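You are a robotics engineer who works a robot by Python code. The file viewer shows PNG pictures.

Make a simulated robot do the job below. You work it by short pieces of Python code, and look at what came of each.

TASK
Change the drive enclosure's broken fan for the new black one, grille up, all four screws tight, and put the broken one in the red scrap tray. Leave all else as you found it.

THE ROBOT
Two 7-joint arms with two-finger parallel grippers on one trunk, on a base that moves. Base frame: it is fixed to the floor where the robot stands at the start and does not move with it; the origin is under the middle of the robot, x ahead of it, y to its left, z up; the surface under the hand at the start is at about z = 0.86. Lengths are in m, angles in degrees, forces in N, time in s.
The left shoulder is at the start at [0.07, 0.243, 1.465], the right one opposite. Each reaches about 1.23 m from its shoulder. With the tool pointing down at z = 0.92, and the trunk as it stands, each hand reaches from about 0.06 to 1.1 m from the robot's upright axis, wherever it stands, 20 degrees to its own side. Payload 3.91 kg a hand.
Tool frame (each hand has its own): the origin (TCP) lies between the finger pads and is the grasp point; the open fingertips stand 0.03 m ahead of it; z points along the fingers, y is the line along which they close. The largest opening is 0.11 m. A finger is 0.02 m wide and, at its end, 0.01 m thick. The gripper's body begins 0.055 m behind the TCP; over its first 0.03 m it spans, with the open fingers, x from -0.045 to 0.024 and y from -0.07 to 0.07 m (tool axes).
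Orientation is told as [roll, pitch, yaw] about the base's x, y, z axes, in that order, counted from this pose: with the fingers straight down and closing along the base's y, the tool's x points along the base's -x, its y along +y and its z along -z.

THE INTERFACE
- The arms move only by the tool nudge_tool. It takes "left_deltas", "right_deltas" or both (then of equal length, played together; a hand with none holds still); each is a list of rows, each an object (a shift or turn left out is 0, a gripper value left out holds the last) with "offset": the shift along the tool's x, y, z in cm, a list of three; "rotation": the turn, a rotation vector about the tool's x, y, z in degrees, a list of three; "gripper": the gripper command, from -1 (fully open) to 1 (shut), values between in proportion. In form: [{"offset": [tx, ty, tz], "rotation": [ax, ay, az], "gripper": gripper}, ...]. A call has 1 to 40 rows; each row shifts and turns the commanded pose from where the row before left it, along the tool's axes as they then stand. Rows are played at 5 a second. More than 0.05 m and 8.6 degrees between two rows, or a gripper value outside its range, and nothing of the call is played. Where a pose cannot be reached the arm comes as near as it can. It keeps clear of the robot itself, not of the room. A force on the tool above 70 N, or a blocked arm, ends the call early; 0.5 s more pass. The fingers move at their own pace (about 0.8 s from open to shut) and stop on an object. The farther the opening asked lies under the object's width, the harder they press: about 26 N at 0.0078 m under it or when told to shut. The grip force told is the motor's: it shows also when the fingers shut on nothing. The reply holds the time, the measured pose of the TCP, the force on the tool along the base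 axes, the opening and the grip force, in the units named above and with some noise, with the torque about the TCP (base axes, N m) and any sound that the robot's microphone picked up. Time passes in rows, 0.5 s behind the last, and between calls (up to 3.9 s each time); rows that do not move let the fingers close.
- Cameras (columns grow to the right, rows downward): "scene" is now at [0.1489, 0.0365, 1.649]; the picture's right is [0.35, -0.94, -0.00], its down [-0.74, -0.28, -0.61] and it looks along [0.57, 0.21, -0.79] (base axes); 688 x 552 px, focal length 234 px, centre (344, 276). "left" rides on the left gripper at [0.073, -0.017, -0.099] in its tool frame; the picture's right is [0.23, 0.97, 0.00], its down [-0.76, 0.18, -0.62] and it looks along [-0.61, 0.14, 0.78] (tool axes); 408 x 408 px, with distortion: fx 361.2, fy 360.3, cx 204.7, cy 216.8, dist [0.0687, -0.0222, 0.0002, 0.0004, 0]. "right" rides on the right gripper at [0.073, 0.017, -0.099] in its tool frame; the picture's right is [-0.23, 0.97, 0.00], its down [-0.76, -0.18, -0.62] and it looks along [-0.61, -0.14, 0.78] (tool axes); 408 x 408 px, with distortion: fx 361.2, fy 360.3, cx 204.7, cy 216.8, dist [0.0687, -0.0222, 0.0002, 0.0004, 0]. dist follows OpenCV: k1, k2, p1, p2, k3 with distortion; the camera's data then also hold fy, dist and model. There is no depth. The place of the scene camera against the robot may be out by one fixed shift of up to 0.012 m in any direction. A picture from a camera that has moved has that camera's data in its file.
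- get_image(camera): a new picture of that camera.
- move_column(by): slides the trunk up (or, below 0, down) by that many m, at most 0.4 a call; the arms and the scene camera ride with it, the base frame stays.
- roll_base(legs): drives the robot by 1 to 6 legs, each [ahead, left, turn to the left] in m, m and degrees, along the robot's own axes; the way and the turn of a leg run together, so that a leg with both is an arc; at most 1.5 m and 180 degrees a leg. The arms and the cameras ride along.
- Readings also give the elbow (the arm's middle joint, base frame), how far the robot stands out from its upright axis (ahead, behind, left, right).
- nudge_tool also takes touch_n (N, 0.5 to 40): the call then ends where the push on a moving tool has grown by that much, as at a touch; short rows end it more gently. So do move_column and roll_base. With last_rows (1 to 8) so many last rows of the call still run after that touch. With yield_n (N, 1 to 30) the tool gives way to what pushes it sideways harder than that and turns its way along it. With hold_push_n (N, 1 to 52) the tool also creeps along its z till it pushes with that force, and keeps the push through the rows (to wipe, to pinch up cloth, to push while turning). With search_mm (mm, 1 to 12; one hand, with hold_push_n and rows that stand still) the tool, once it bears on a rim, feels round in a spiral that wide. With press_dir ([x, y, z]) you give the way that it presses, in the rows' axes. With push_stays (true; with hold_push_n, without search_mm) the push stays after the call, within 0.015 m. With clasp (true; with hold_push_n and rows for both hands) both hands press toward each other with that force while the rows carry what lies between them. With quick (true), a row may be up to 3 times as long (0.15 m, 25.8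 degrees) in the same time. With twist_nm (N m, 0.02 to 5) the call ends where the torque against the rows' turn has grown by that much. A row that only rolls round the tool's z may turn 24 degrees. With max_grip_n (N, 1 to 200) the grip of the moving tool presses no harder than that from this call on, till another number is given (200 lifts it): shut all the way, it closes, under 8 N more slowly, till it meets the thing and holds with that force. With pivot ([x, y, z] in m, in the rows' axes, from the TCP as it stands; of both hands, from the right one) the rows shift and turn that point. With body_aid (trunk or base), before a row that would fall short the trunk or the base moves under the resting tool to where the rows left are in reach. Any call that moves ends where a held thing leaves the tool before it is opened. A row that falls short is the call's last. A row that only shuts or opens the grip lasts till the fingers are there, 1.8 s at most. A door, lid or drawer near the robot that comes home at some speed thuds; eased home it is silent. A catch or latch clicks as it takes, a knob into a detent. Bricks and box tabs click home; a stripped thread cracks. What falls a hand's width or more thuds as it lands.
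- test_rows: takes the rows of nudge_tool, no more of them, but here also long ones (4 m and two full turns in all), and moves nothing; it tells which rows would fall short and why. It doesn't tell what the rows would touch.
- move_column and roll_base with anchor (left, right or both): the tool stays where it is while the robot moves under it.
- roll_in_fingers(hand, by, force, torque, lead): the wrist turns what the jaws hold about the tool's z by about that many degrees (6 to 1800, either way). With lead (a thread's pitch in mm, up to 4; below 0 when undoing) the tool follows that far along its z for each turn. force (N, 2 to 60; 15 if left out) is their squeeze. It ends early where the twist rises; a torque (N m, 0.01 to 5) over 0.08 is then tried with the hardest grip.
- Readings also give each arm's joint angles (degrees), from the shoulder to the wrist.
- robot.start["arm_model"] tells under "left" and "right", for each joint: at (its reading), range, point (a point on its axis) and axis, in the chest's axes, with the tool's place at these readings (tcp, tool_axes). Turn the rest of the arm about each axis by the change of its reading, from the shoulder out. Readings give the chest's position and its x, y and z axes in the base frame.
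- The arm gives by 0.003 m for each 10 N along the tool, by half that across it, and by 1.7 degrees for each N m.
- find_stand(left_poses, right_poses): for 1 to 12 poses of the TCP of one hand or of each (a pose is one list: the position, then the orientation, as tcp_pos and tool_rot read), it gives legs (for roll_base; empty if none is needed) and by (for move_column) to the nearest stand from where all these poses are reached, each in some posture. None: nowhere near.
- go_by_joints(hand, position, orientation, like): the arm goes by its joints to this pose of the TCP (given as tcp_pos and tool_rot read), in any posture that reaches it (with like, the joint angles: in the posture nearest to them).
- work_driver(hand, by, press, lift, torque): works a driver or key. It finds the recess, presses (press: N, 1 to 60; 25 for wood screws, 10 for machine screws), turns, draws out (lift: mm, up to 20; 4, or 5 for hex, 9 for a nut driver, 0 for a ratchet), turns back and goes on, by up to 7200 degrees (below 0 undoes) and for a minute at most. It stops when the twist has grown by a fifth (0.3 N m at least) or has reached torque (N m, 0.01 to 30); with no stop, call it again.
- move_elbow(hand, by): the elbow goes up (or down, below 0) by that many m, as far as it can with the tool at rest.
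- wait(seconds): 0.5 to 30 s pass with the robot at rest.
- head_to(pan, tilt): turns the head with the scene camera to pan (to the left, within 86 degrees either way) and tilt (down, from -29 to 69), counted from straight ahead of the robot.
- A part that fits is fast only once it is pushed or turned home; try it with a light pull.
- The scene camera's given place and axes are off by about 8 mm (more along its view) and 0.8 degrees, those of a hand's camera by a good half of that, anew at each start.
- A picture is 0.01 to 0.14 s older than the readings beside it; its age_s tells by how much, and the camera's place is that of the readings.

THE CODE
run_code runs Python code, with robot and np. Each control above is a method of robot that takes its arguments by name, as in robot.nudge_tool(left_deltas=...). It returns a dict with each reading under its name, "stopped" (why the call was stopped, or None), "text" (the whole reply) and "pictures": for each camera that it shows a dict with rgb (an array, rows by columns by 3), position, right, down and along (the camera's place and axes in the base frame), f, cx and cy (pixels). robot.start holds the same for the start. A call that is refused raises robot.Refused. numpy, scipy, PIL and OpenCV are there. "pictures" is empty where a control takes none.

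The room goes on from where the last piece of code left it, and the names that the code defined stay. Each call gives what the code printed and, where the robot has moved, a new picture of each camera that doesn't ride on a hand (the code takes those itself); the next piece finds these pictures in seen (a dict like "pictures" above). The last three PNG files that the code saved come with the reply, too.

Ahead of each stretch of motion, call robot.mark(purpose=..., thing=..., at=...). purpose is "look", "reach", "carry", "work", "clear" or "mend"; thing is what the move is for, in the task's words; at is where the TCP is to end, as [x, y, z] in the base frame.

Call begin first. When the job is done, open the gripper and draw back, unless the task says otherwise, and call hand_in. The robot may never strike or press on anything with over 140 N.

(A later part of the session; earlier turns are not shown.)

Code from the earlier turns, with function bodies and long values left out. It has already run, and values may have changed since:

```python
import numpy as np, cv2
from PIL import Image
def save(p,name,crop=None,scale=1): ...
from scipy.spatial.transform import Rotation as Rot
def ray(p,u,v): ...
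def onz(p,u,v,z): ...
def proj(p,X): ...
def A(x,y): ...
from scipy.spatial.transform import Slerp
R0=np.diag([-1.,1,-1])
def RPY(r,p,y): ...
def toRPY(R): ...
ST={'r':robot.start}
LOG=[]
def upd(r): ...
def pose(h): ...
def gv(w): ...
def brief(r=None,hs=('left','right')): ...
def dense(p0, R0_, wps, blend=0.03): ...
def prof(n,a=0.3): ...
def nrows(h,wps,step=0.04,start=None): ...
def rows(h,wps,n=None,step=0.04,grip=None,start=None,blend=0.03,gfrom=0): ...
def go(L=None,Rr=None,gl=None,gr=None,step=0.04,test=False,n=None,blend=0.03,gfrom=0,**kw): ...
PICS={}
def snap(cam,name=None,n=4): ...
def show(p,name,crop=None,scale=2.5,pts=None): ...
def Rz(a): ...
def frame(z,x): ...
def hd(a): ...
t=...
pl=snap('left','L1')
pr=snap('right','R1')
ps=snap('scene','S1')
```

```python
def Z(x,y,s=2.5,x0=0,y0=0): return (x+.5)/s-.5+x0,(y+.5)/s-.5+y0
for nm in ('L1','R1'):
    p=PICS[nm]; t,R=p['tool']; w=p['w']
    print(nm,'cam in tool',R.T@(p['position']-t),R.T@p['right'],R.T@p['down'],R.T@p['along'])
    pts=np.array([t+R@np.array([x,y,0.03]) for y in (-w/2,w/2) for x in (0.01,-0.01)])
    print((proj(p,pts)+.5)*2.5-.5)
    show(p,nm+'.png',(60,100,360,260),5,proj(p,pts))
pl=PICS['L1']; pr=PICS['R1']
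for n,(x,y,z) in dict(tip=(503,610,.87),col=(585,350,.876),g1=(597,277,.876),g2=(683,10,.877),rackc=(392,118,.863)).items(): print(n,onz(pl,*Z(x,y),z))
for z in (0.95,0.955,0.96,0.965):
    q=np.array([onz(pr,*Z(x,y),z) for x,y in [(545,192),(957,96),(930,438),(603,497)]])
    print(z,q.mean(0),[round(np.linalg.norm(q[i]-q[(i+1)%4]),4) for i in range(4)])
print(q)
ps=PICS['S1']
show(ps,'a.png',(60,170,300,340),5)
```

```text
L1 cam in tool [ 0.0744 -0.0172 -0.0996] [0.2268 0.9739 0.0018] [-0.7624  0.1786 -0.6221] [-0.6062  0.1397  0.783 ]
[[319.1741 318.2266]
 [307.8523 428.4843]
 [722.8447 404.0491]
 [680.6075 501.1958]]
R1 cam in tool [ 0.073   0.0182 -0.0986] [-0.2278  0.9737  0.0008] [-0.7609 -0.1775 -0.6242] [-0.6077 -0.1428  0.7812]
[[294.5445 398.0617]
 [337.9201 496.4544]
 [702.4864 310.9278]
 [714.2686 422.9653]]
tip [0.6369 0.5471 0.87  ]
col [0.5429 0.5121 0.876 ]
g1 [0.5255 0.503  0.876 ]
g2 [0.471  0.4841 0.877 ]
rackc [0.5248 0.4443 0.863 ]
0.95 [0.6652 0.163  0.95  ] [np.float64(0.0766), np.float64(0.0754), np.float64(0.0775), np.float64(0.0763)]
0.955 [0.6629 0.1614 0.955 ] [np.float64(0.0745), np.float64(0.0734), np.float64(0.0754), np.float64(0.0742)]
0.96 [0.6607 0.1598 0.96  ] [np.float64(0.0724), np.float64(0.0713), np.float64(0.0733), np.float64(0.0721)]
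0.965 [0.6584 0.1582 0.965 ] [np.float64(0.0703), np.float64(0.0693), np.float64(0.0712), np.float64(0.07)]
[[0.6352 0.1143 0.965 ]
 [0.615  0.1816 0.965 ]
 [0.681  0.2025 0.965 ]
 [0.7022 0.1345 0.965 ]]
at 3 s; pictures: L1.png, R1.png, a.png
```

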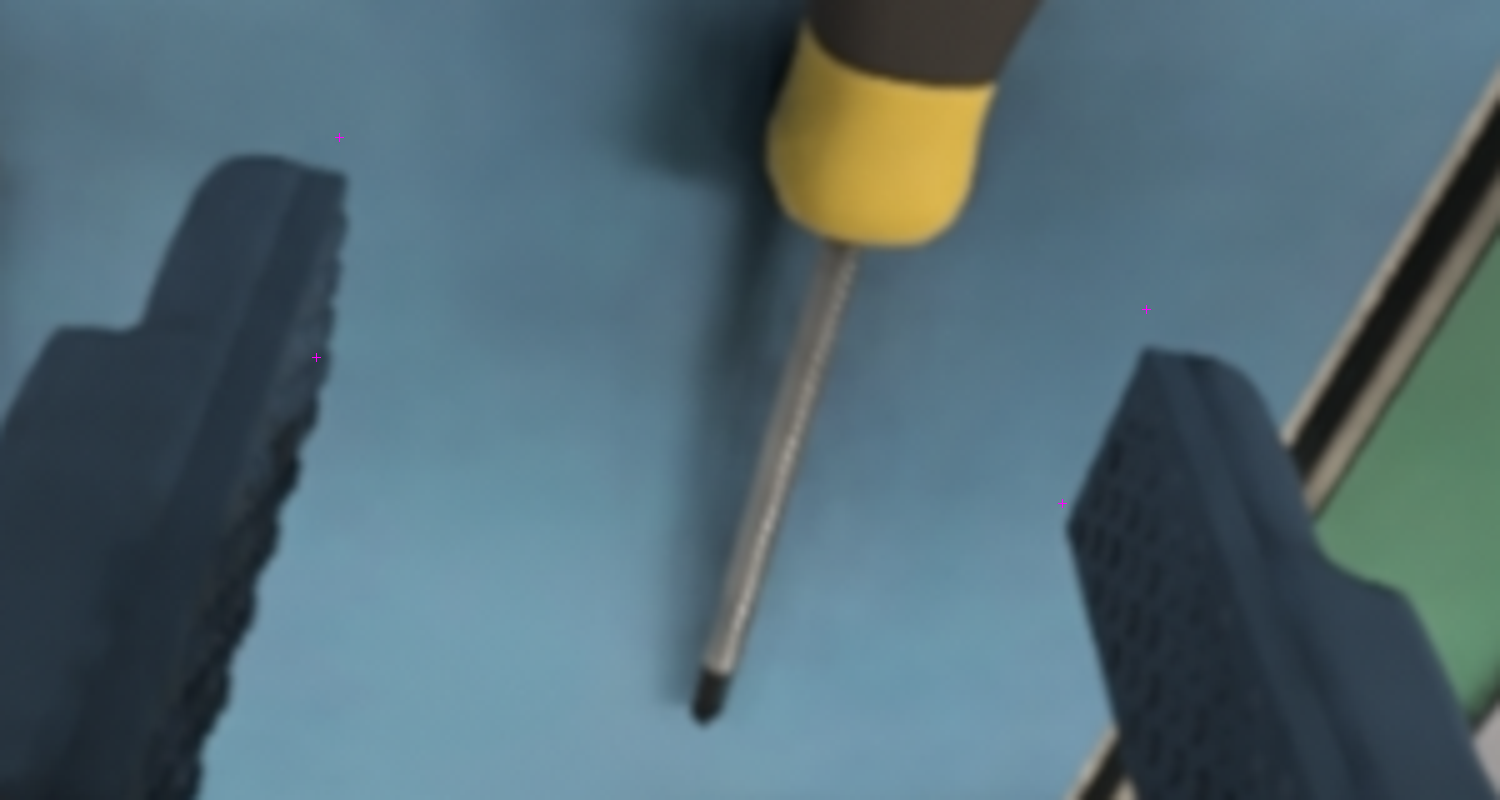

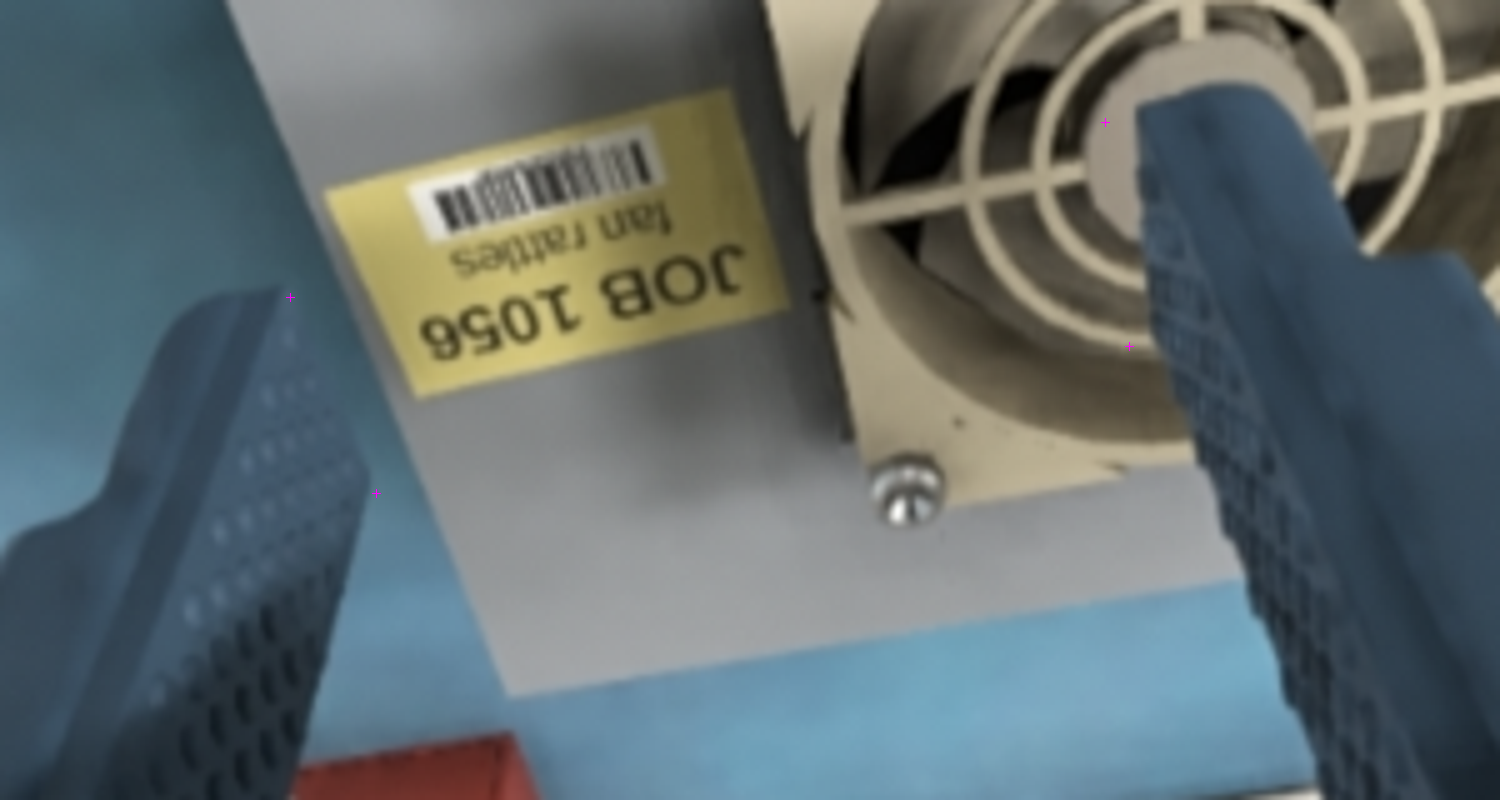

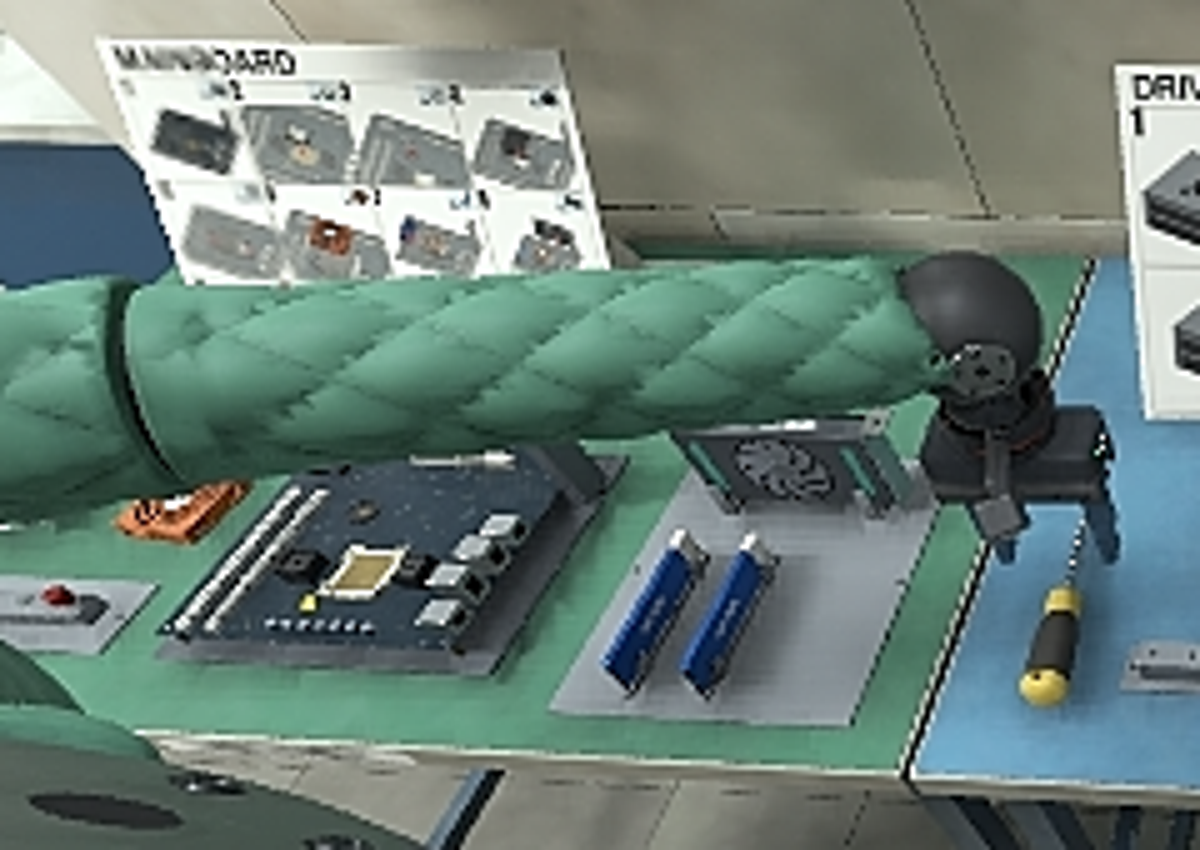

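```python
robot.mark(purpose='mend',thing='room for the right elbow, away from the window bars',at=[0.52,0.40,1.17])
r=go(L=[([0.52,0.40,1.17],RPY(0,0,-5))]); brief()
pl=snap('left','L2'); show(pl,'l.png')
robot.mark(purpose='look',thing='free room to the left',at=[0.52,0.40,1.17])
r=upd(robot.head_to(pan=70,tilt=40)); print(r['text'])
```

```text
t 5.7 stopped: None
  left [0.5157, 0.3969, 1.172] [0.0, -0.4, -5.1] F [-0.3, -0.3, 0.2] T [-0.03, 0.0, -0.05] w 0.0653 gf 0.0 q [35.8, 78.0, -44.8, 134.7, 76.5, -90.7, 47.3]
  right [0.6567, 0.1098, 1.0359] [-0.2, -0.4, 17.4] F [-0.2, -0.7, -0.2] T [-0.01, 0.04, -0.02] w 0.0653 gf 0.1 q [43.8, 13.2, -61.5, 102.0, 45.8, -108.8, 51.7]
t: 7.3
left_tcp_pos: [0.5171, 0.3978, 1.171]
left_tool_rot: [0.0, -0.4, -5.1]
left_ft_force: [-0.9, 0.2, -0.7]
left_torque: [-0.01, 0.0, 0.0]
left_grip_width: 0.0653
left_grip_force: 0.1
left_joint angles: [35.8, 78.0, -44.8, 134.6, 76.6, -90.7, 47.2]
left_elbow: [0.1739, 0.7641, 1.3697]
right_tcp_pos: [0.6568, 0.1099, 1.0358]
right_tool_rot: [-0.2, -0.4, 17.4]
right_ft_force: [-0.7, -0.3, 0.1]
right_torque: [0.03, 0.04, 0.0]
right_grip_width: 0.0653
right_grip_force: 0.0
right_joint angles: [43.8, 13.2, -61.5, 102.0, 45.8, -108.8, 51.7]
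right_elbow: [0.453, -0.3348, 1.093]
trunk travel left (down, up): [-0.909, 0.031]
robot x, y, heading: [-0.0039, 0.0017, -0.1]
stands out: [0.714, 0.27, 0.862, 0.412]
chest position: [0.0116, 0.0057, 1.463]
chest axes: [[1.0, 0.0, -0.0075], [0.0, 1.0, -0.004], [0.0075, 0.004, 1.0]]
head pan, tilt: [70.0, 40.1]
stops so far: 1
at 7 s; pictures: scene, l.png
```

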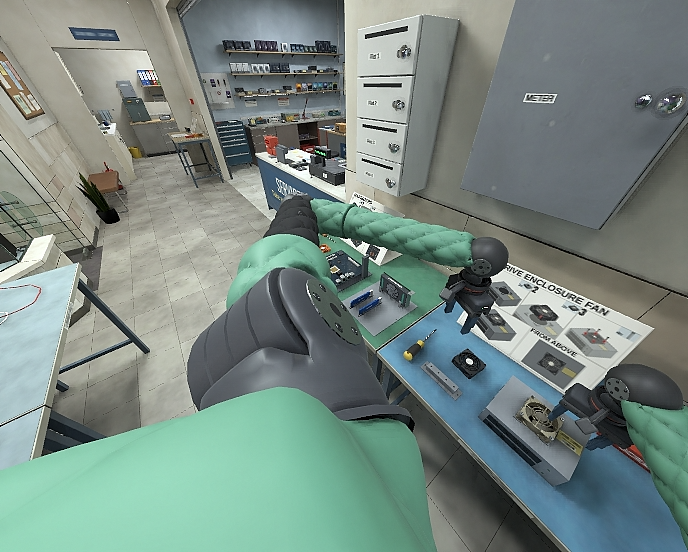

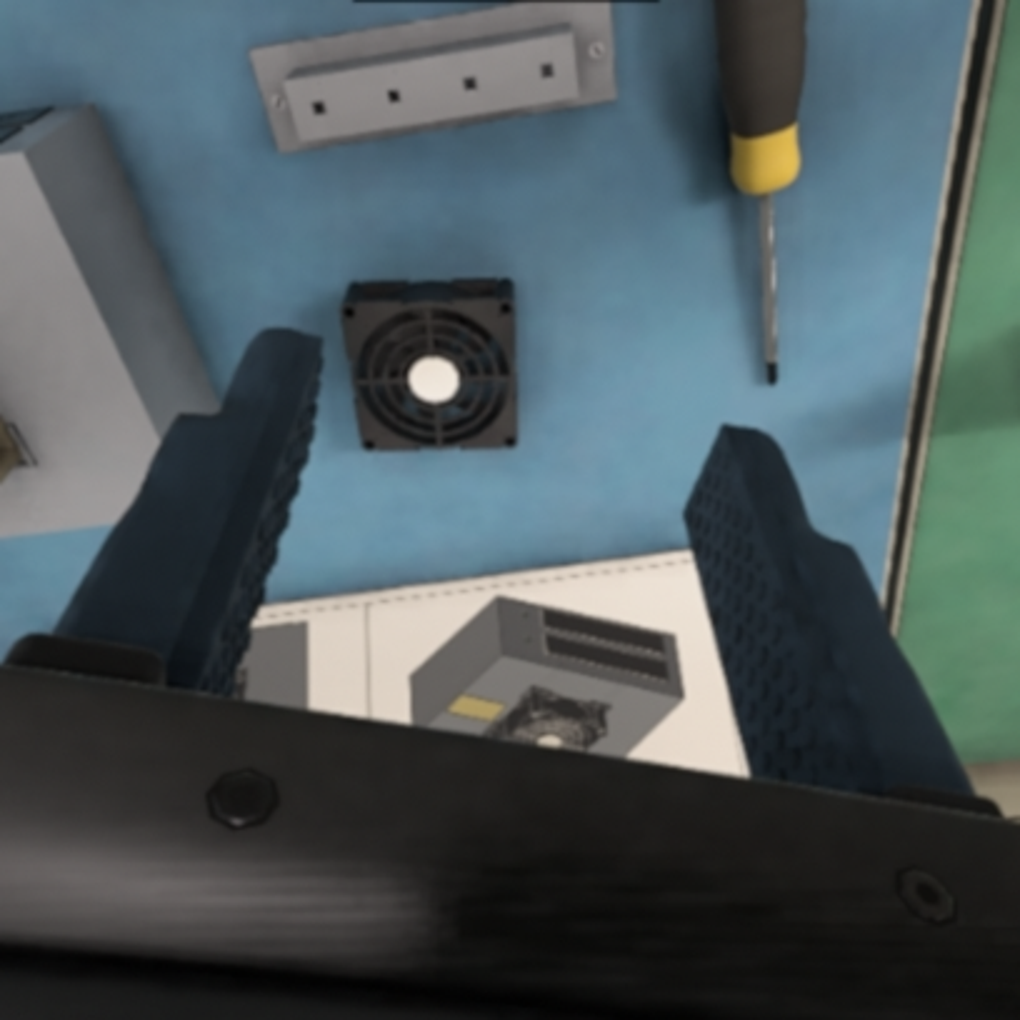

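```python
ps=snap('scene','S2')
print([onz(ps,u,v,0.86) for u,v in [(80,265),(50,410),(33,462)]])
robot.mark(purpose='mend',thing='room for the right elbow, away from the window bars',at=[0.625,0.565,1.035])
r=upd(robot.roll_base(legs=[[0.02,0.345,10]])); print(r['text'])
r=upd(robot.head_to(pan=-8,tilt=52))
brief()
pr=snap('right','R2'); show(pr,'r.png')
```

```text
[array([-0.9563,  1.6083,  0.86  ]), array([-0.6915,  0.7015,  0.86  ]), array([-0.6616,  0.5491,  0.86  ])]
t: 10.4
left_tcp_pos: [0.43, 0.8198, 1.1724]
left_tool_rot: [0.1, -0.4, 4.9]
left_ft_force: [0.7, -0.2, 0.9]
left_torque: [0.01, -0.01, 0.02]
left_grip_width: 0.0653
left_grip_force: 0.1
left_joint angles: [35.9, 77.9, -44.8, 134.7, 76.5, -90.9, 47.4]
left_elbow: [0.0256, 1.1235, 1.3656]
right_tcp_pos: [0.6193, 0.5612, 1.0363]
right_tool_rot: [-0.3, -0.4, 27.4]
right_ft_force: [0.2, 0.4, -0.2]
right_torque: [-0.02, 0.01, -0.04]
right_grip_width: 0.0653
right_grip_force: 0.1
right_joint angles: [43.8, 13.3, -61.5, 102.1, 45.9, -108.8, 51.6]
right_elbow: [0.4948, 0.0914, 1.092]
trunk travel left (down, up): [-0.91, 0.03]
robot x, y, heading: [-0.0098, 0.3407, 10.3]
stands out: [0.714, 0.27, 0.86, 0.415]
chest position: [0.0008, 0.3471, 1.4647]
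chest axes: [[0.9848, 0.1736, -0.0076], [-0.1737, 0.9848, -0.0027], [0.0071, 0.004, 1.0]]
head pan, tilt: [70.0, 40.1]
stops so far: 1
t 12.3 stopped: None
  left [0.4314, 0.823, 1.1722] [0.0, -0.4, 4.9] F [-0.4, -0.1, 0.3] T [-0.02, -0.03, -0.01] w 0.0653 gf 0.0 q [35.8, 77.9, -44.8, 134.7, 76.5, -90.7, 47.4]
  right [0.6186, 0.5642, 1.036] [-0.4, -0.4, 27.4] F [0.0, 0.6, -0.2] T [-0.02, 0.01, -0.01] w 0.0653 gf 0.0 q [43.8, 13.2, -61.5, 102.0, 45.8, -108.8, 51.7]
at 12 s; pictures: scene, r.png
```

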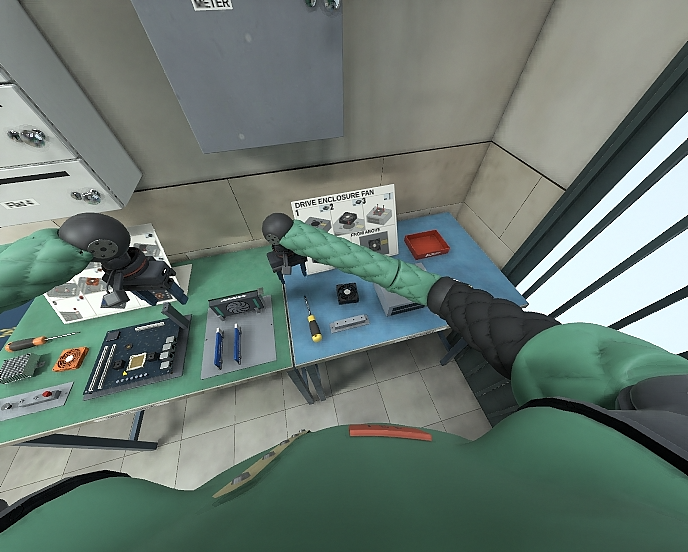

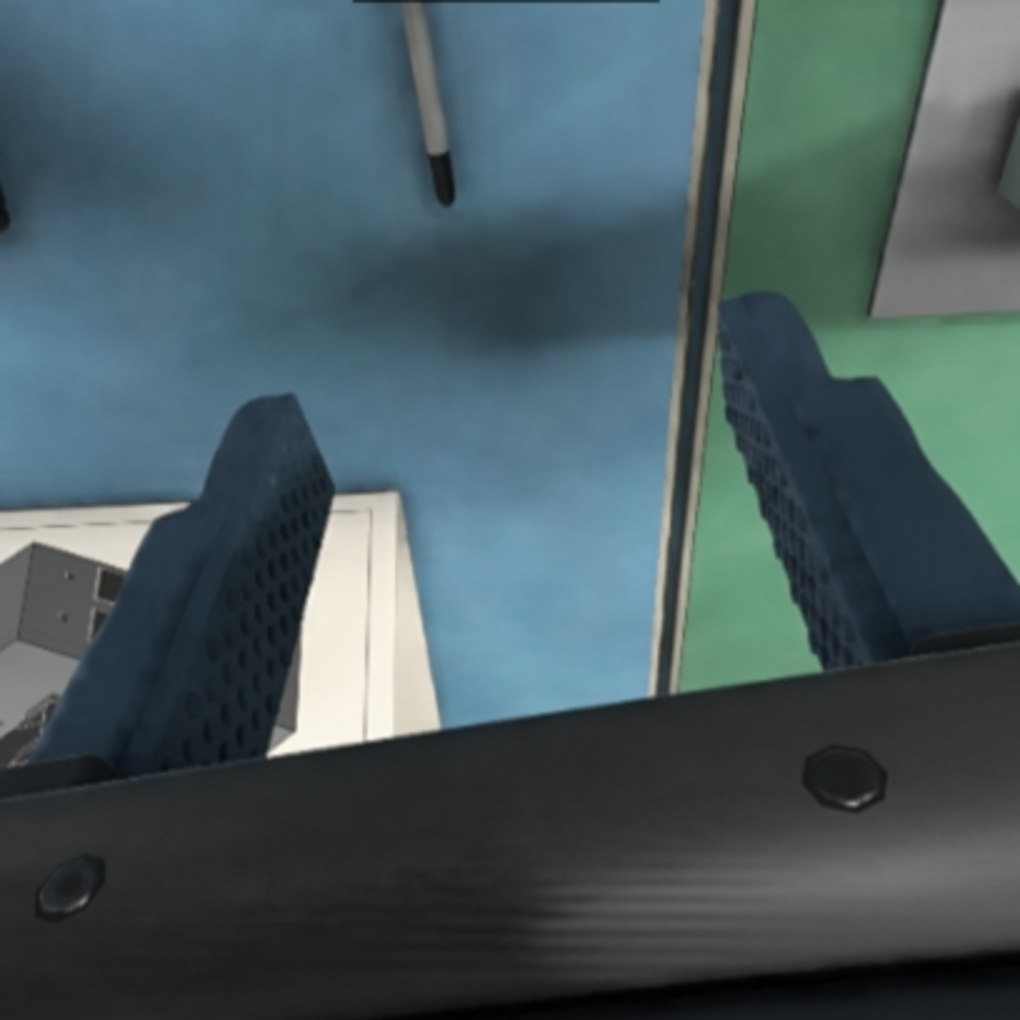

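```python
def tri(obs):
    Aa=np.zeros((3,3)); b=np.zeros(3); rs=[]
    for p,u,v in obs:
        o,d=ray(p,u,v); M=np.eye(3)-np.outer(d,d); Aa+=M; b+=M@o; rs.append((o,M))
    X=np.linalg.solve(Aa,b); return X,[round(float(np.linalg.norm(M@(X-o)))*1000,1) for o,M in rs]
L1,L2,R1,R2=[PICS[k] for k in ('L1','L2','R1','R2')]
print('tip',tri([(L1,*Z(502,610)),(L2,*Z(773,384)),(R2,*Z(447,205))]),tri([(L1,*Z(502,610)),(L2,*Z(773,384))]))
print('rack corner',tri([(L1,*Z(392,118)),(L2,*Z(617,99))]))
print('rack screw',tri([(L1,*Z(378,17)),(L2,*Z(597,50))]))
print('rack top corner',tri([(L1,*Z(314,79)),(L2,*Z(579,96))]))
print('fan hole',tri([(L1,*Z(100,367)),(L2,*Z(506,308))]),tri([(L1,*Z(66,566)),(L2,*Z(510,441))]))
for z in (0.87,0.876):
  print(z,onz(R2,*Z(447,205),z),onz(R2,*Z(414,3),z),onz(L2,*Z(773,384),z),onz(L2,*Z(767,195),z),onz(L2,*Z(765,130),z),onz(L2,*Z(762,3),z))
print(onz(L2,*Z(717,3),.877)-onz(L2,*Z(806,3),.877))
print(go(Rr=[([0.485,0.488,0.975],RPY(0,0,20.5))],test=True)['text'])
```

```text
tip (array([0.6392, 0.5473, 0.868 ]), [0.8, 3.8, 3.2]) (array([0.6493, 0.5528, 0.8548]), [1.5, 1.5])
rack corner (array([0.5335, 0.4456, 0.8337]), [0.9, 0.9])
rack screw (array([0.5139, 0.4321, 0.8438]), [1.4, 1.4])
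rack top corner (array([0.5283, 0.4261, 0.8628]), [0.9, 0.9])
fan hole (array([0.6198, 0.4087, 0.8715]), [0.2, 0.2]) (array([0.6901, 0.421 , 0.8752]), [0.5, 0.5])
0.87 [0.6353 0.5482 0.87  ] [0.5893 0.5305 0.87  ] [0.6421 0.5453 0.87  ] [0.5546 0.513  0.87  ] [0.5298 0.5038 0.87  ] [0.4873 0.4882 0.87  ]
0.876 [0.6332 0.5482 0.876 ] [0.5883 0.5308 0.876 ] [0.639  0.5429 0.876 ] [0.5529 0.5111 0.876 ] [0.5285 0.502  0.876 ] [0.4866 0.4867 0.876 ]
[ 0.0042 -0.0326  0.    ]
every row is in reach
at 12 s; pictures: scene
```

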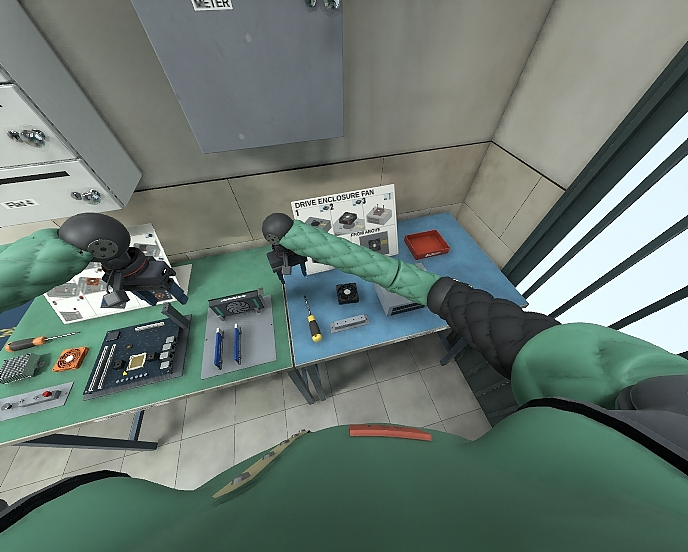

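```python
robot.mark(purpose='reach',thing='screwdriver',at=[0.505,0.495,0.89])
r=go(Rr=[([0.478,0.485,0.985],RPY(0,0,20.5))],step=0.035); print(r['text'])
pr=snap('right','R3'); show(pr,'r.png')
```

```text
t: 14.9
left_tcp_pos: [0.4314, 0.8227, 1.1723]
left_tool_rot: [0.0, -0.4, 4.9]
left_ft_force: [0.2, 0.0, -0.6]
left_torque: [0.03, -0.01, 0.02]
left_grip_width: 0.0653
left_grip_force: 0.1
left_joint angles: [35.8, 77.9, -44.9, 134.5, 76.5, -90.6, 47.2]
left_elbow: [0.0279, 1.124, 1.3689]
right_tcp_pos: [0.477, 0.4813, 0.9864]
right_tool_rot: [-0.1, -0.1, 20.7]
right_ft_force: [-0.6, -0.1, 0.5]
right_torque: [0.0, 0.02, 0.03]
right_grip_width: 0.0653
right_grip_force: 0.1
right_joint angles: [40.6, 24.3, -73.6, 119.3, 46.7, -103.5, 72.0]
right_elbow: [0.4669, -0.0181, 1.0875]
right joints allow a turn about the tool's z of: [110.0, -270.0]
trunk travel left (down, up): [-0.91, 0.03]
robot x, y, heading: [-0.0098, 0.3403, 10.3]
stands out: [0.573, 0.27, 0.861, 0.512]
chest position: [0.0004, 0.3467, 1.4642]
chest axes: [[0.9849, 0.1731, -0.0067], [-0.1732, 0.9849, -0.0032], [0.0061, 0.0043, 1.0]]
head pan, tilt: [-8.1, 52.0]
stops so far: 1
at 15 s; pictures: scene, r.png
```

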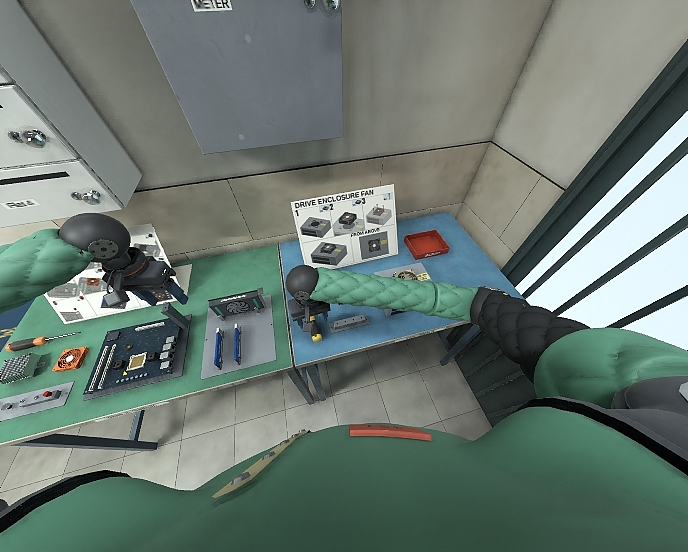

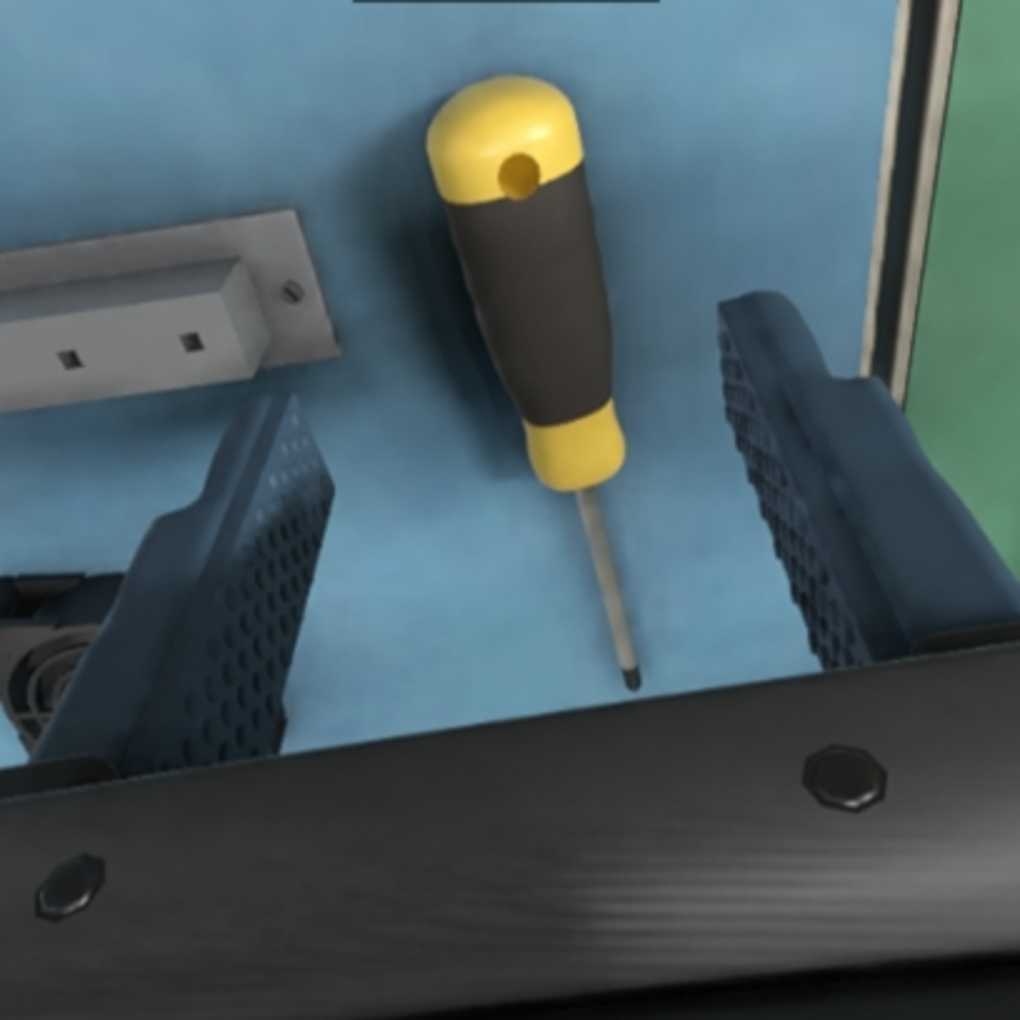

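```python
for h,nm in (('left','L0'),('right','R0')):
    p=dict(robot.start['pictures'][h]); p['cam']=h; p['w']=0.11
    p['tool']=(np.array(robot.start[h+'_tcp_pos']),RPY(*robot.start[h+'_tool_rot'])); PICS[nm]=p
def montage(items,name,half=14,sc=8,cols=6):
    tiles=[]
    for pn,lab,(u,v) in items:
        im=PICS[pn]['rgb']; N=2*half*sc
        M=np.array([[1/sc,0,u-(N/2)/sc],[0,1/sc,v-(N/2)/sc]])
        t=cv2.warpAffine(im,M,(N,N),flags=cv2.INTER_CUBIC|cv2.WARP_INVERSE_MAP).astype(float)
        lo,hi=np.percentile(t,0.5),np.percentile(t,99.5); t=np.clip((t-lo)/(hi-lo+1)*230+10,0,255).astype(np.uint8).copy()
        for a,b in ((3,10),(-3,-10)):
            cv2.line(t,(N//2+a,N//2),(N//2+b,N//2),(255,0,255),1); cv2.line(t,(N//2,N//2+a),(N//2,N//2+b),(255,0,255),1)
        cv2.putText(t,pn+' '+lab,(3,14),cv2.FONT_HERSHEY_SIMPLEX,0.5,(255,60,0),1); t[-1]=255; t[:,-1]=255
        tiles.append(t)
    while len(tiles)%cols: tiles.append(np.zeros_like(tiles[0]))
    Image.fromarray(np.vstack([np.hstack(tiles[i:i+cols]) for i in range(0,len(tiles),cols)])).save(name)
def blob(pn,uv,r,dark=True):
    g=PICS[pn]['rgb'].astype(float).mean(2); u,v=uv
    yy,xx=np.mgrid[:g.shape[0],:g.shape[1]]
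    for i in range(5):
        d=np.hypot(xx-u,yy-v); bg=np.median(g[(d>r)&(d<r+1.5)])
        w=np.clip((bg-g) if dark else (g-bg),0,None)*(d<=r); w=np.clip(w,0,0.6*w.max()); w[w<0.25*w.max()]=0
        u,v=(w*xx).sum()/w.sum(),(w*yy).sum()/w.sum()
    return u,v
OBS={}
def add(pn,lab,uv): OBS[(pn,lab)]=tuple(map(float,uv))
# fingertips: f<side><near/far>
add('L1','f-n',Z(347,175,5,60,100)); add('L1','f+n',Z(1145,347,5,60,100)); add('L1','f+f',Z(1067,527,5,60,100))
add('R1','f-n',Z(285,287,5,60,100)); add('R1','f-f',Z(371,477,5,60,100)); add('R1','f+n',Z(1136,105,5,60,100))
add('L0','f-n',Z(138,243,2)); add('L0','f-f',Z(138,326,2)); add('L0','f+n',Z(681,360,2)); add('L0','f+f',Z(641,428,2))
add('R0','f-n',Z(130,337,2)); add('R0','f-f',Z(170,411,2)); add('R0','f+n',Z(700,214,2)); add('R0','f+f',Z(700,303,2))
add('L1','tip',Z(502,610)); add('L2','tip',Z(773,384)); add('R2','tip',Z(448,206)); add('R3','tip',Z(635,690))
add('L1','rc',Z(392,118)); add('L2','rc',Z(617,99)); add('R3','rc',Z(341,354))
add('L1','rs',Z(378,17)); add('L2','rs',Z(597,50)); add('R3','rs',Z(292,293))
add('L1','rt',Z(314,79)); add('L2','rt',Z(579,96)); add('R3','rt',Z(254,377))
add('L2','h1',blob('L2',Z(547,70),5)); add('L2','h2',blob('L2',Z(470,83),5)); add('L2','h3',blob('L2',Z(394,96),5)); add('L2','h4',blob('L2',Z(319,108),5))
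add('R3','h1',blob('R3',Z(191,342),8)); add('R3','h2',blob('R3',Z(69,359),8))
add('L1','n1',Z(100,367)); add('L2','n1',Z(506,308)); add('L1','n2',Z(66,566)); add('L2','n2',Z(510,441))
add('L2','n4',Z(349,311)); add('L2','n3',Z(368,444))
add('L0','card',Z(475,102,2)); add('L2','card',Z(692,549)); add('R2','card',Z(398,491))
items=[(k[0],k[1],v) for k,v in OBS.items()]
montage(items[:24],'a.png'); montage(items[24:],'b.png')
```

```text
at 15 s; pictures: a.png, b.png
```

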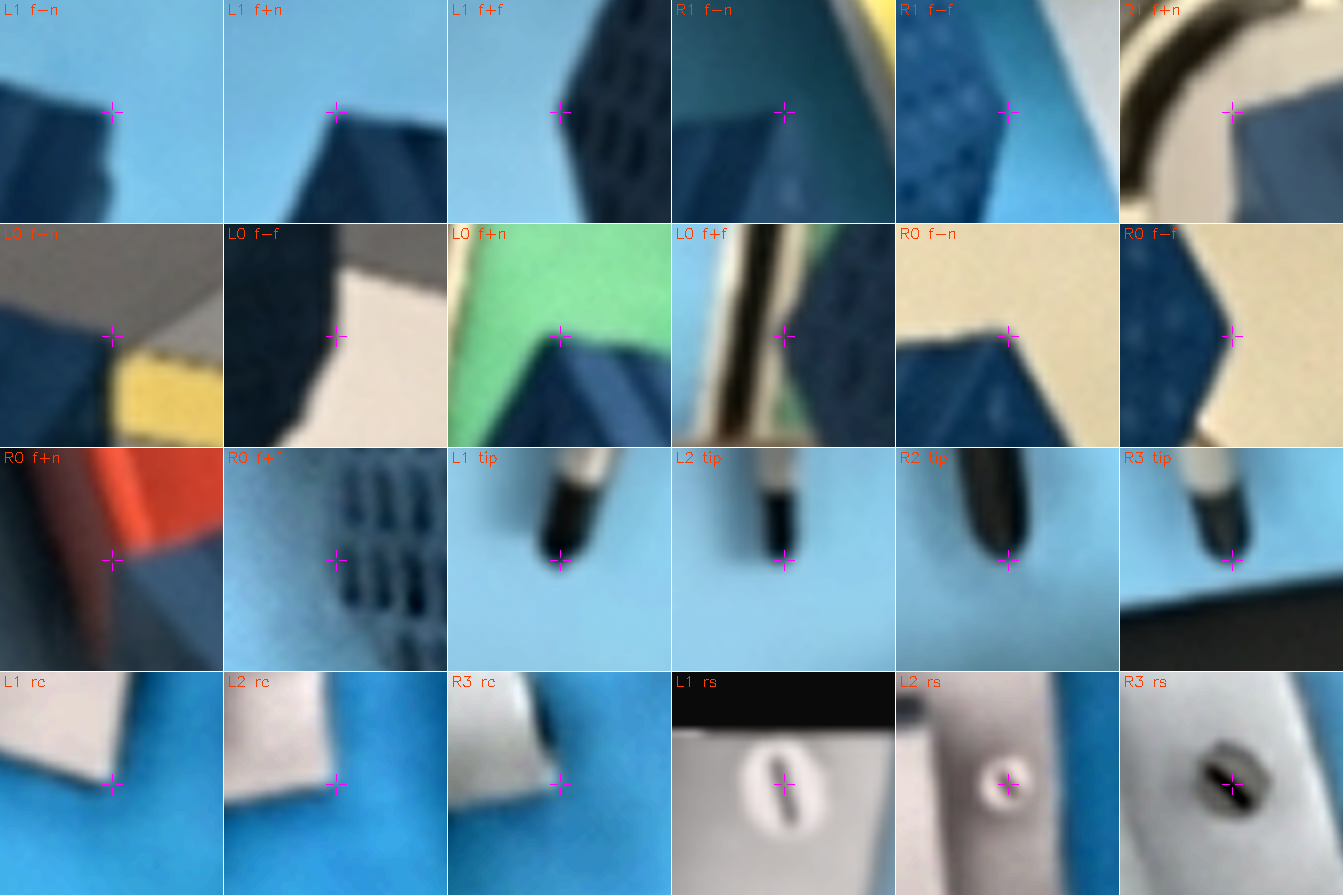

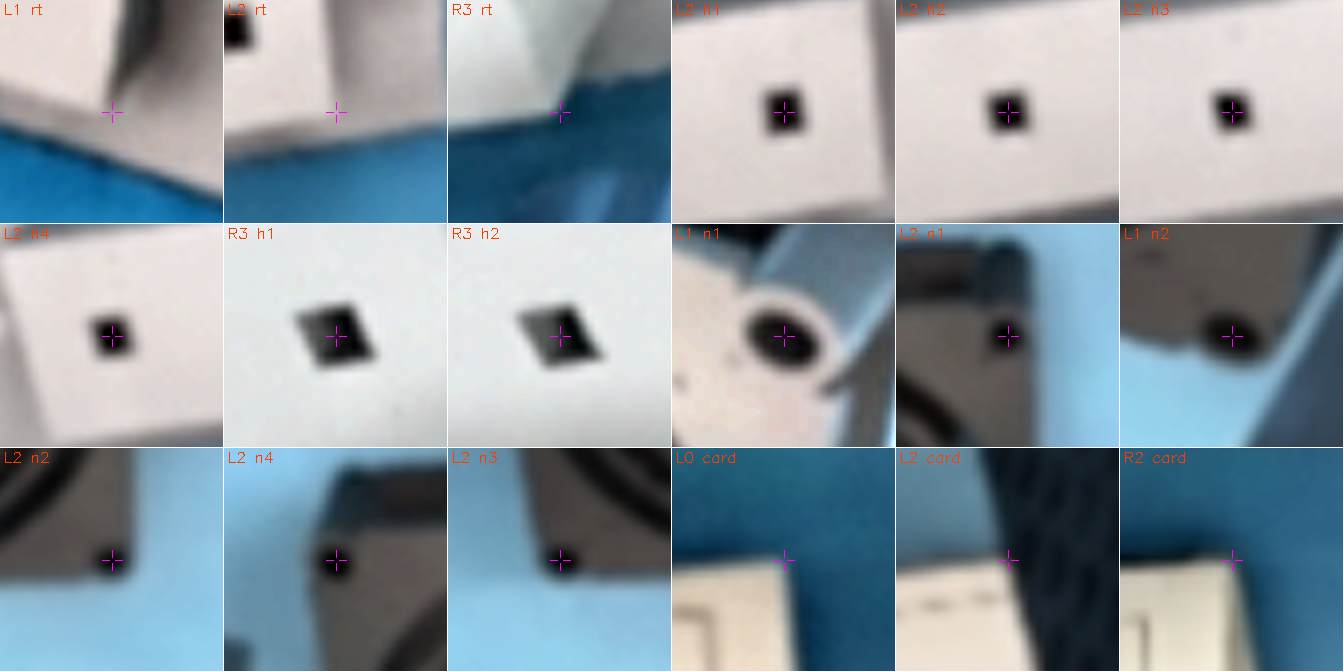

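```python
from scipy.optimize import least_squares
for k in [('L2','card'),('R0','f+f')]: OBS.pop(k,None)
def nud(k,du,dv): OBS[k]=(OBS[k][0]+du,OBS[k][1]+dv)
nud(('R3','h1'),-0.3,0); nud(('R3','h2'),-0.2,0); nud(('L1','rs'),0,0.7); nud(('L2','rs'),-0.3,0); nud(('L0','f+n'),-1,-0.4); nud(('R0','f+n'),0.7,0); nud(('R3','rt'),-0.6,0); nud(('L1','rt'),-0.6,0); nud(('R2','tip'),-0.3,0.2)
NOM={}
for h,sg in (('left',1),('right',-1)):
    rr=np.array([0.2258*sg,0.9742,0]); al=np.array([-0.606,0.1406*sg,0.783]); rr/=np.linalg.norm(rr); al-=rr*(al@rr); al/=np.linalg.norm(al)
    NOM[h]=(np.array([0.073,-0.017*sg,-0.099]),np.stack([rr,np.cross(al,rr),al],1))
CAL={'left':np.zeros(6),'right':np.zeros(6),'scene':np.zeros(6)}
def camRt(p):
    Rc=np.stack([p['right'],p['down'],p['along']],1); U,_,V=np.linalg.svd(Rc); return np.array(p['position']),U@V
def toolof(p):
    o,Rc=camRt(p); t0,Rn=NOM[p['cam']]; R=Rc@Rn.T; return o-R@t0,R
def cor(p,c=None,e=None):
    c=CAL[p['cam']] if c is None else c
    if e is not None: c=c+e
    o,Rc=camRt(p); q=dict(p); q['position']=o+Rc@c[:3]; R2=Rc@Rot.from_rotvec(c[3:]).as_matrix()
    q['right'],q['down'],q['along']=R2.T; return q
FG=np.array([0.009,-0.009,0.03,0.0])
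def fpt(lab,w,fg):
    return np.array([fg[0] if lab[2]=='n' else fg[1],(1 if lab[1]=='+' else -1)*(w/2+fg[3]),fg[2]])
PT={}; EPS={}
def bundle(extra=None,verbose=True,sig=0.5):
    global FG
    labs=sorted({l for (pn,l) in OBS if l[:2] not in('f+','f-')}); pns=sorted({pn for pn,l in OBS})
    X0=[]
    for l in labs:
        ob=[(cor(PICS[pn]),*uv) for (pn,ll),uv in OBS.items() if ll==l]
        X0.append(PT[l] if l in PT else (tri(ob)[0] if len(ob)>1 else onz(*ob[0],0.88)))
    x0=np.r_[CAL['left'],CAL['right'],FG,np.zeros(6*len(pns)),np.ravel(X0)]
    def un(x): return {'left':x[:6],'right':x[6:12]},x[12:16],dict(zip(pns,x[16:16+6*len(pns)].reshape(-1,6))),dict(zip(labs,x[16+6*len(pns):].reshape(-1,3)))
    def res(x,rep=False):
        c,fg,e,X=un(x); r=[]; cp={pn:cor(PICS[pn],c[PICS[pn]['cam']],e[pn]) for pn in pns}
        for (pn,l),uv in OBS.items():
            p=PICS[pn]
            if l[:2] in('f+','f-'):
                t,R=toolof(p); d=proj(cor(p,c[p['cam']]),t+R@fpt(l,p['w'],fg))[0]-uv
            else: d=proj(cp[pn],X[l])[0]-uv
            if rep and np.abs(d).max()>0.8: print('  res',pn,l,d)
            r+=list(d/sig)
        for h in c: r+=list(c[h][:3]/0.003)+list(c[h][3:]/np.radians(0.35))
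        r+=[(fg[0]+fg[1])/0.0005,(fg[0]-0.009)/0.002,(fg[2]-0.03)/0.001,fg[3]/0.001]
        for pn in pns: r+=list(e[pn][:3]/0.0004)+list(e[pn][3:]/np.radians(0.07))
        for l,x0_ in zip(labs,X0): r+=list((X[l]-x0_)/0.2)
        if extra: r+=extra(X)
        return np.array(r)
    s=least_squares(res,x0,x_scale=0.001,loss='soft_l1',f_scale=2.0)
    c,fg,e,X=un(s.x); CAL.update(c); FG=fg; PT.update(X); EPS.update(e)
    sd=np.sqrt(np.diag(np.linalg.inv(s.jac.T@s.jac))); sc,sf,se,sX=un(sd)
    if verbose:
        res(s.x,True); print('cost',s.cost,len(OBS))
        for h in c: print(h,c[h][:3]*1000,np.degrees(c[h][3:]),'sd',sc[h][:3]*1000,np.degrees(sc[h][3:]))
        print('fg',fg)
        for l in labs: print(l,X[l],(sX[l]*1000).round(1))
def square(X,ls,side=0.0715,s=0.0002):
    r=[]; q=[X[l] for l in ls]
    for i in range(4): r+=[(np.linalg.norm(q[i]-q[(i+1)%4])-side)/s,(q[i][2]-q[(i+1)%4][2])/s]
    r+=[(np.linalg.norm(q[0]-q[2])-np.linalg.norm(q[1]-q[3]))/s]; return r
def rack(X):
    h=[X['h%d'%i] for i in (1,2,3,4)]
    return [(h[i][2]-X['rt'][2])/0.0002 for i in range(4)]+list((h[0]+h[2]-2*h[1])/0.0002)+list((h[1]+h[3]-2*h[2])/0.0002)
def ex(X): return rack(X)+square(X,['n1','n2','n3','n4'],s=0.0004)
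bundle(ex)
```

```text
cost 13.027231188402787 40
left [-1.0586 -2.4054 -3.5646] [ 0.1297  0.2664 -0.3893] sd [0.5123 0.7462 1.0197] [0.1686 0.1696 0.0989]
right [0.17   1.151  3.6742] [ 0.1725 -0.085   0.0445] sd [0.6557 0.8445 1.0096] [0.2361 0.2278 0.1117]
fg [ 0.0094 -0.0093  0.0299  0.0004]
card [0.7475 0.5521 0.8582] [1.5 0.8 2.8]
h1 [0.513  0.41   0.8823] [0.8 0.6 1.8]
h2 [0.5219 0.381  0.8823] [0.8 0.6 1.8]
h3 [0.5307 0.3521 0.8823] [0.9 0.7 1.8]
h4 [0.5396 0.3232 0.8823] [1.  0.8 1.8]
n1 [0.6097 0.408  0.8835] [1.1 0.6 1.9]
n2 [0.6801 0.4205 0.8836] [1.2 0.7 1.8]
n3 [0.6925 0.35   0.8836] [1.2 0.8 1.9]
n4 [0.6221 0.3377 0.8836] [1.2 0.7 1.9]
rc [0.5238 0.4419 0.8581] [0.9 0.5 2.3]
rs [0.5073 0.4296 0.86  ] [0.9 0.5 2.3]
rt [0.5201 0.4239 0.8823] [0.8 0.5 1.8]
tip [0.6398 0.5487 0.8628] [1.  0.7 1.8]
at 15 s; pictures: none, as the robot has not moved
```

```python
def C(pn): return cor(PICS[pn],e=EPS.get(pn))
def edges_row(pn,v,u0,u1):
    im=PICS[pn]['rgb'].astype(float); b=(im[v,:,2]-im[v,:,0])/(im[v].sum(1)+20)
    seg=b[u0:u1]; c=np.argmin(seg); lo=seg.min(); 
    thr=0.045
    i=c
    while i>0 and seg[i]<thr: i-=1
    j=c
    while j<len(seg)-1 and seg[j]<thr: j+=1
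    if i==0 or j==len(seg)-1 or lo>thr: return None
    return u0+i+(seg[i]-thr)/(seg[i]-seg[i+1]), u0+j-(seg[j]-thr)/(seg[j]-seg[j-1])
E={}
for pn,v0,v1,u0,u1 in (('R3',34,265,160,270),('L1',2,232,190,315),('L2',2,144,278,335),('R2',3,58,150,200)):
    E[pn]=[(v,)+e for v in range(v0,v1,2) for e in [edges_row(pn,v,u0,u1)] if e]
def rayaxis(p,u,v,a,d):
    o,r=ray(p,u,v); n=np.cross(r,d); nn=np.linalg.norm(n); dist=(o-a)@n/nn
    s=np.cross(r,o-a)@n/nn**2; return s,dist
def prof_(x):
    a=np.array([0.6398+0,0.5487+x[0],x[1]]); d=-np.array([np.cos(x[2])*np.cos(x[3]),np.sin(x[2])*np.cos(x[3]),-np.sin(x[3])])
    out={}
    for pn in E:
        p=C(pn); out[pn]=(np.array([rayaxis(p,e[1],e[0],a,d) for e in E[pn]]),np.array([rayaxis(p,e[2],e[0],a,d) for e in E[pn]]))
    return a,d,out
def rs(x):
    a,d,o=prof_(x); r=[]; ss=np.arange(0.012,0.18,0.004); Rr_={}
    for pn,(l,rr) in o.items():
        l=l[np.argsort(l[:,0])]; rr=rr[np.argsort(rr[:,0])]
        m=(ss>=lim[pn][0])&(ss<=lim[pn][1])
        a1=np.interp(ss,l[:,0],l[:,1]); a2=np.interp(ss,rr[:,0],rr[:,1])
        r+=list(((a1+a2)/2)[m]*1000)
    r+=[(x[1]-PT['tip'][2])*1000]
    return np.array(r)
lim={'R3':(0.012,0.18),'L1':(0.012,0.17),'L2':(0.012,0.155),'R2':(0.012,0.04)}
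s=least_squares(rs,[0,0.863,np.radians(20),0.05],x_scale=0.01,loss='soft_l1',f_scale=0.3)
print(s.x[:2],np.degrees(s.x[2:]),np.std(s.fun))
a,d,o=prof_(s.x); DRV=(a,d); print(a,d)
img=np.full((500,1300,3),255,np.uint8)
for (pn,(l,rr)),col in zip(o.items(),[(255,0,0),(0,150,0),(0,0,255),(0,0,0)]):
    for q in np.vstack([l,rr]): cv2.circle(img,(int(50+q[0]*5500),int(250+q[1]*11000)),2,col,-1)
for sx in range(0,221,10): cv2.line(img,(int(50+sx*5.5),0),(int(50+sx*5.5),500),(200,200,200)); cv2.putText(img,str(sx),(int(40+sx*5.5),490),0,0.45,(0,0,0))
for sy in range(-20,21,5): cv2.line(img,(0,250+sy*11),(1300,250+sy*11),(200,200,200)); cv2.putText(img,str(sy),(0,250+sy*11),0,0.45,(0,0,0))
Image.fromarray(img).save('a.png')
print(rayaxis(C('R3'),*Z(510,75),a,d))
```

```text
[-0.0003  0.8627] [21.4055  3.0292] 0.2874127864112346
[0.6398 0.5484 0.8627] [-0.9297 -0.3645  0.0528]
(np.float64(0.2047195517108446), np.float64(0.004857758859810592))
at 15 s; pictures: a.png
```

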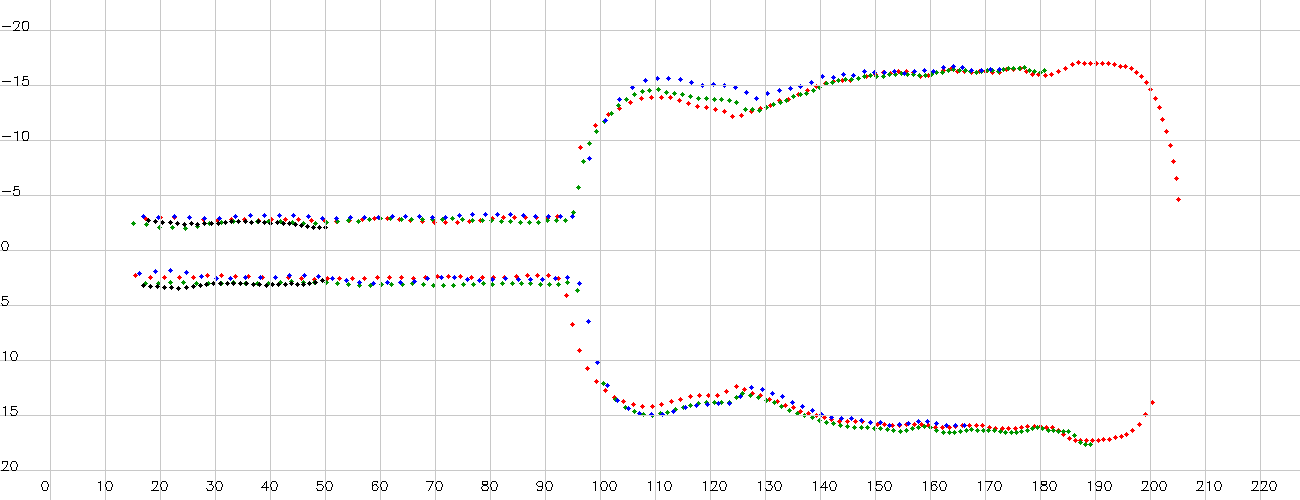

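```python
def pose(h,n=5):
    ps=[robot.get_image(camera=h)['pictures'][h] for i in range(n)]
    p={k:np.mean([q[k] for q in ps],0) for k in ('position','right','down','along')}; p['cam']=h
    return toolof(p)
def snap(cam,name=None,n=6):
    ps=[robot.get_image(camera=cam)['pictures'][cam] for i in range(n)]
    p=dict(ps[-1]); p['rgb']=np.mean([q['rgb'].astype(float) for q in ps],0).round().astype(np.uint8)
    for k in ('position','right','down','along'): p[k]=np.mean([q[k] for q in ps],0)
    p['cam']=cam
    if cam!='scene': p['tool']=toolof(p); p['w']=ST['r'][cam+'_grip_width']
    if name: PICS[name]=p
    return p
def go(L=None,Rr=None,gl=None,gr=None,step=0.04,test=False,n=None,blend=0.03,gfrom=0,postL=(),postR=(),**kw):
    st={h:pose(h) for h,w in (('left',L),('right',Rr)) if w}
    n=n or max([nrows(h,w,step,st[h]) for h,w in (('left',L),('right',Rr)) if w])
    a={}
    if L: a['left_deltas']=rows('left',L,n,grip=gl,blend=blend,gfrom=gfrom,start=st['left'])+list(postL)
    if Rr: a['right_deltas']=rows('right',Rr,n,grip=gr,blend=blend,gfrom=gfrom,start=st['right'])+list(postR)
    if test: return robot.test_rows(**a)
    return upd(robot.nudge_tool(**a,**kw))
def extra_lines(r=None):
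    r=r or ST['r']
    for l in r['text'].split('\n'):
        if not l.startswith(('left_','right_','t:','chest','head','trunk','robot x','stands','left joints','right joints')): print('   >',l)
for i in range(3):
    t,R=pose('right'); print(t,toRPY(R))
a,d=DRV; G=a+0.125*d; print(G)
RG=RPY(0,0,21.4); PG=np.array([G[0],G[1],0.8915])
robot.mark(purpose='reach',thing='screwdriver',at=list(PG))
r=go(Rr=[(PG+[0,0,0.045],RG),(PG+[0,0,0.008],RG)],gr=gv(0.052),step=0.025); brief(hs=['right']); extra_lines(); print(r['right_elbow'])
pr=snap('right','R4'); show(pr,'r.png')
```

```text
[0.4778 0.4833 0.9863] [-0.0745 -0.1153 20.7196]
[0.4778 0.4833 0.9863] [-0.0745 -0.1153 20.7196]
[0.4778 0.4833 0.9863] [-0.0745 -0.1153 20.7196]
[0.5236 0.5028 0.8693]
t 16.6 stopped: None
  right [0.5235, 0.5022, 0.8968] [0.2, -0.1, 21.2] F [0.7, 0.7, -0.7] T [0.0, 0.01, -0.01] w 0.0525 gf 0.1 q [39.5, 22.7, -75.6, 107.6, 43.7, -94.7, 65.2]
   > stops so far: 1
[0.4603, -0.0025, 1.0732]
at 17 s; pictures: scene, r.png
```

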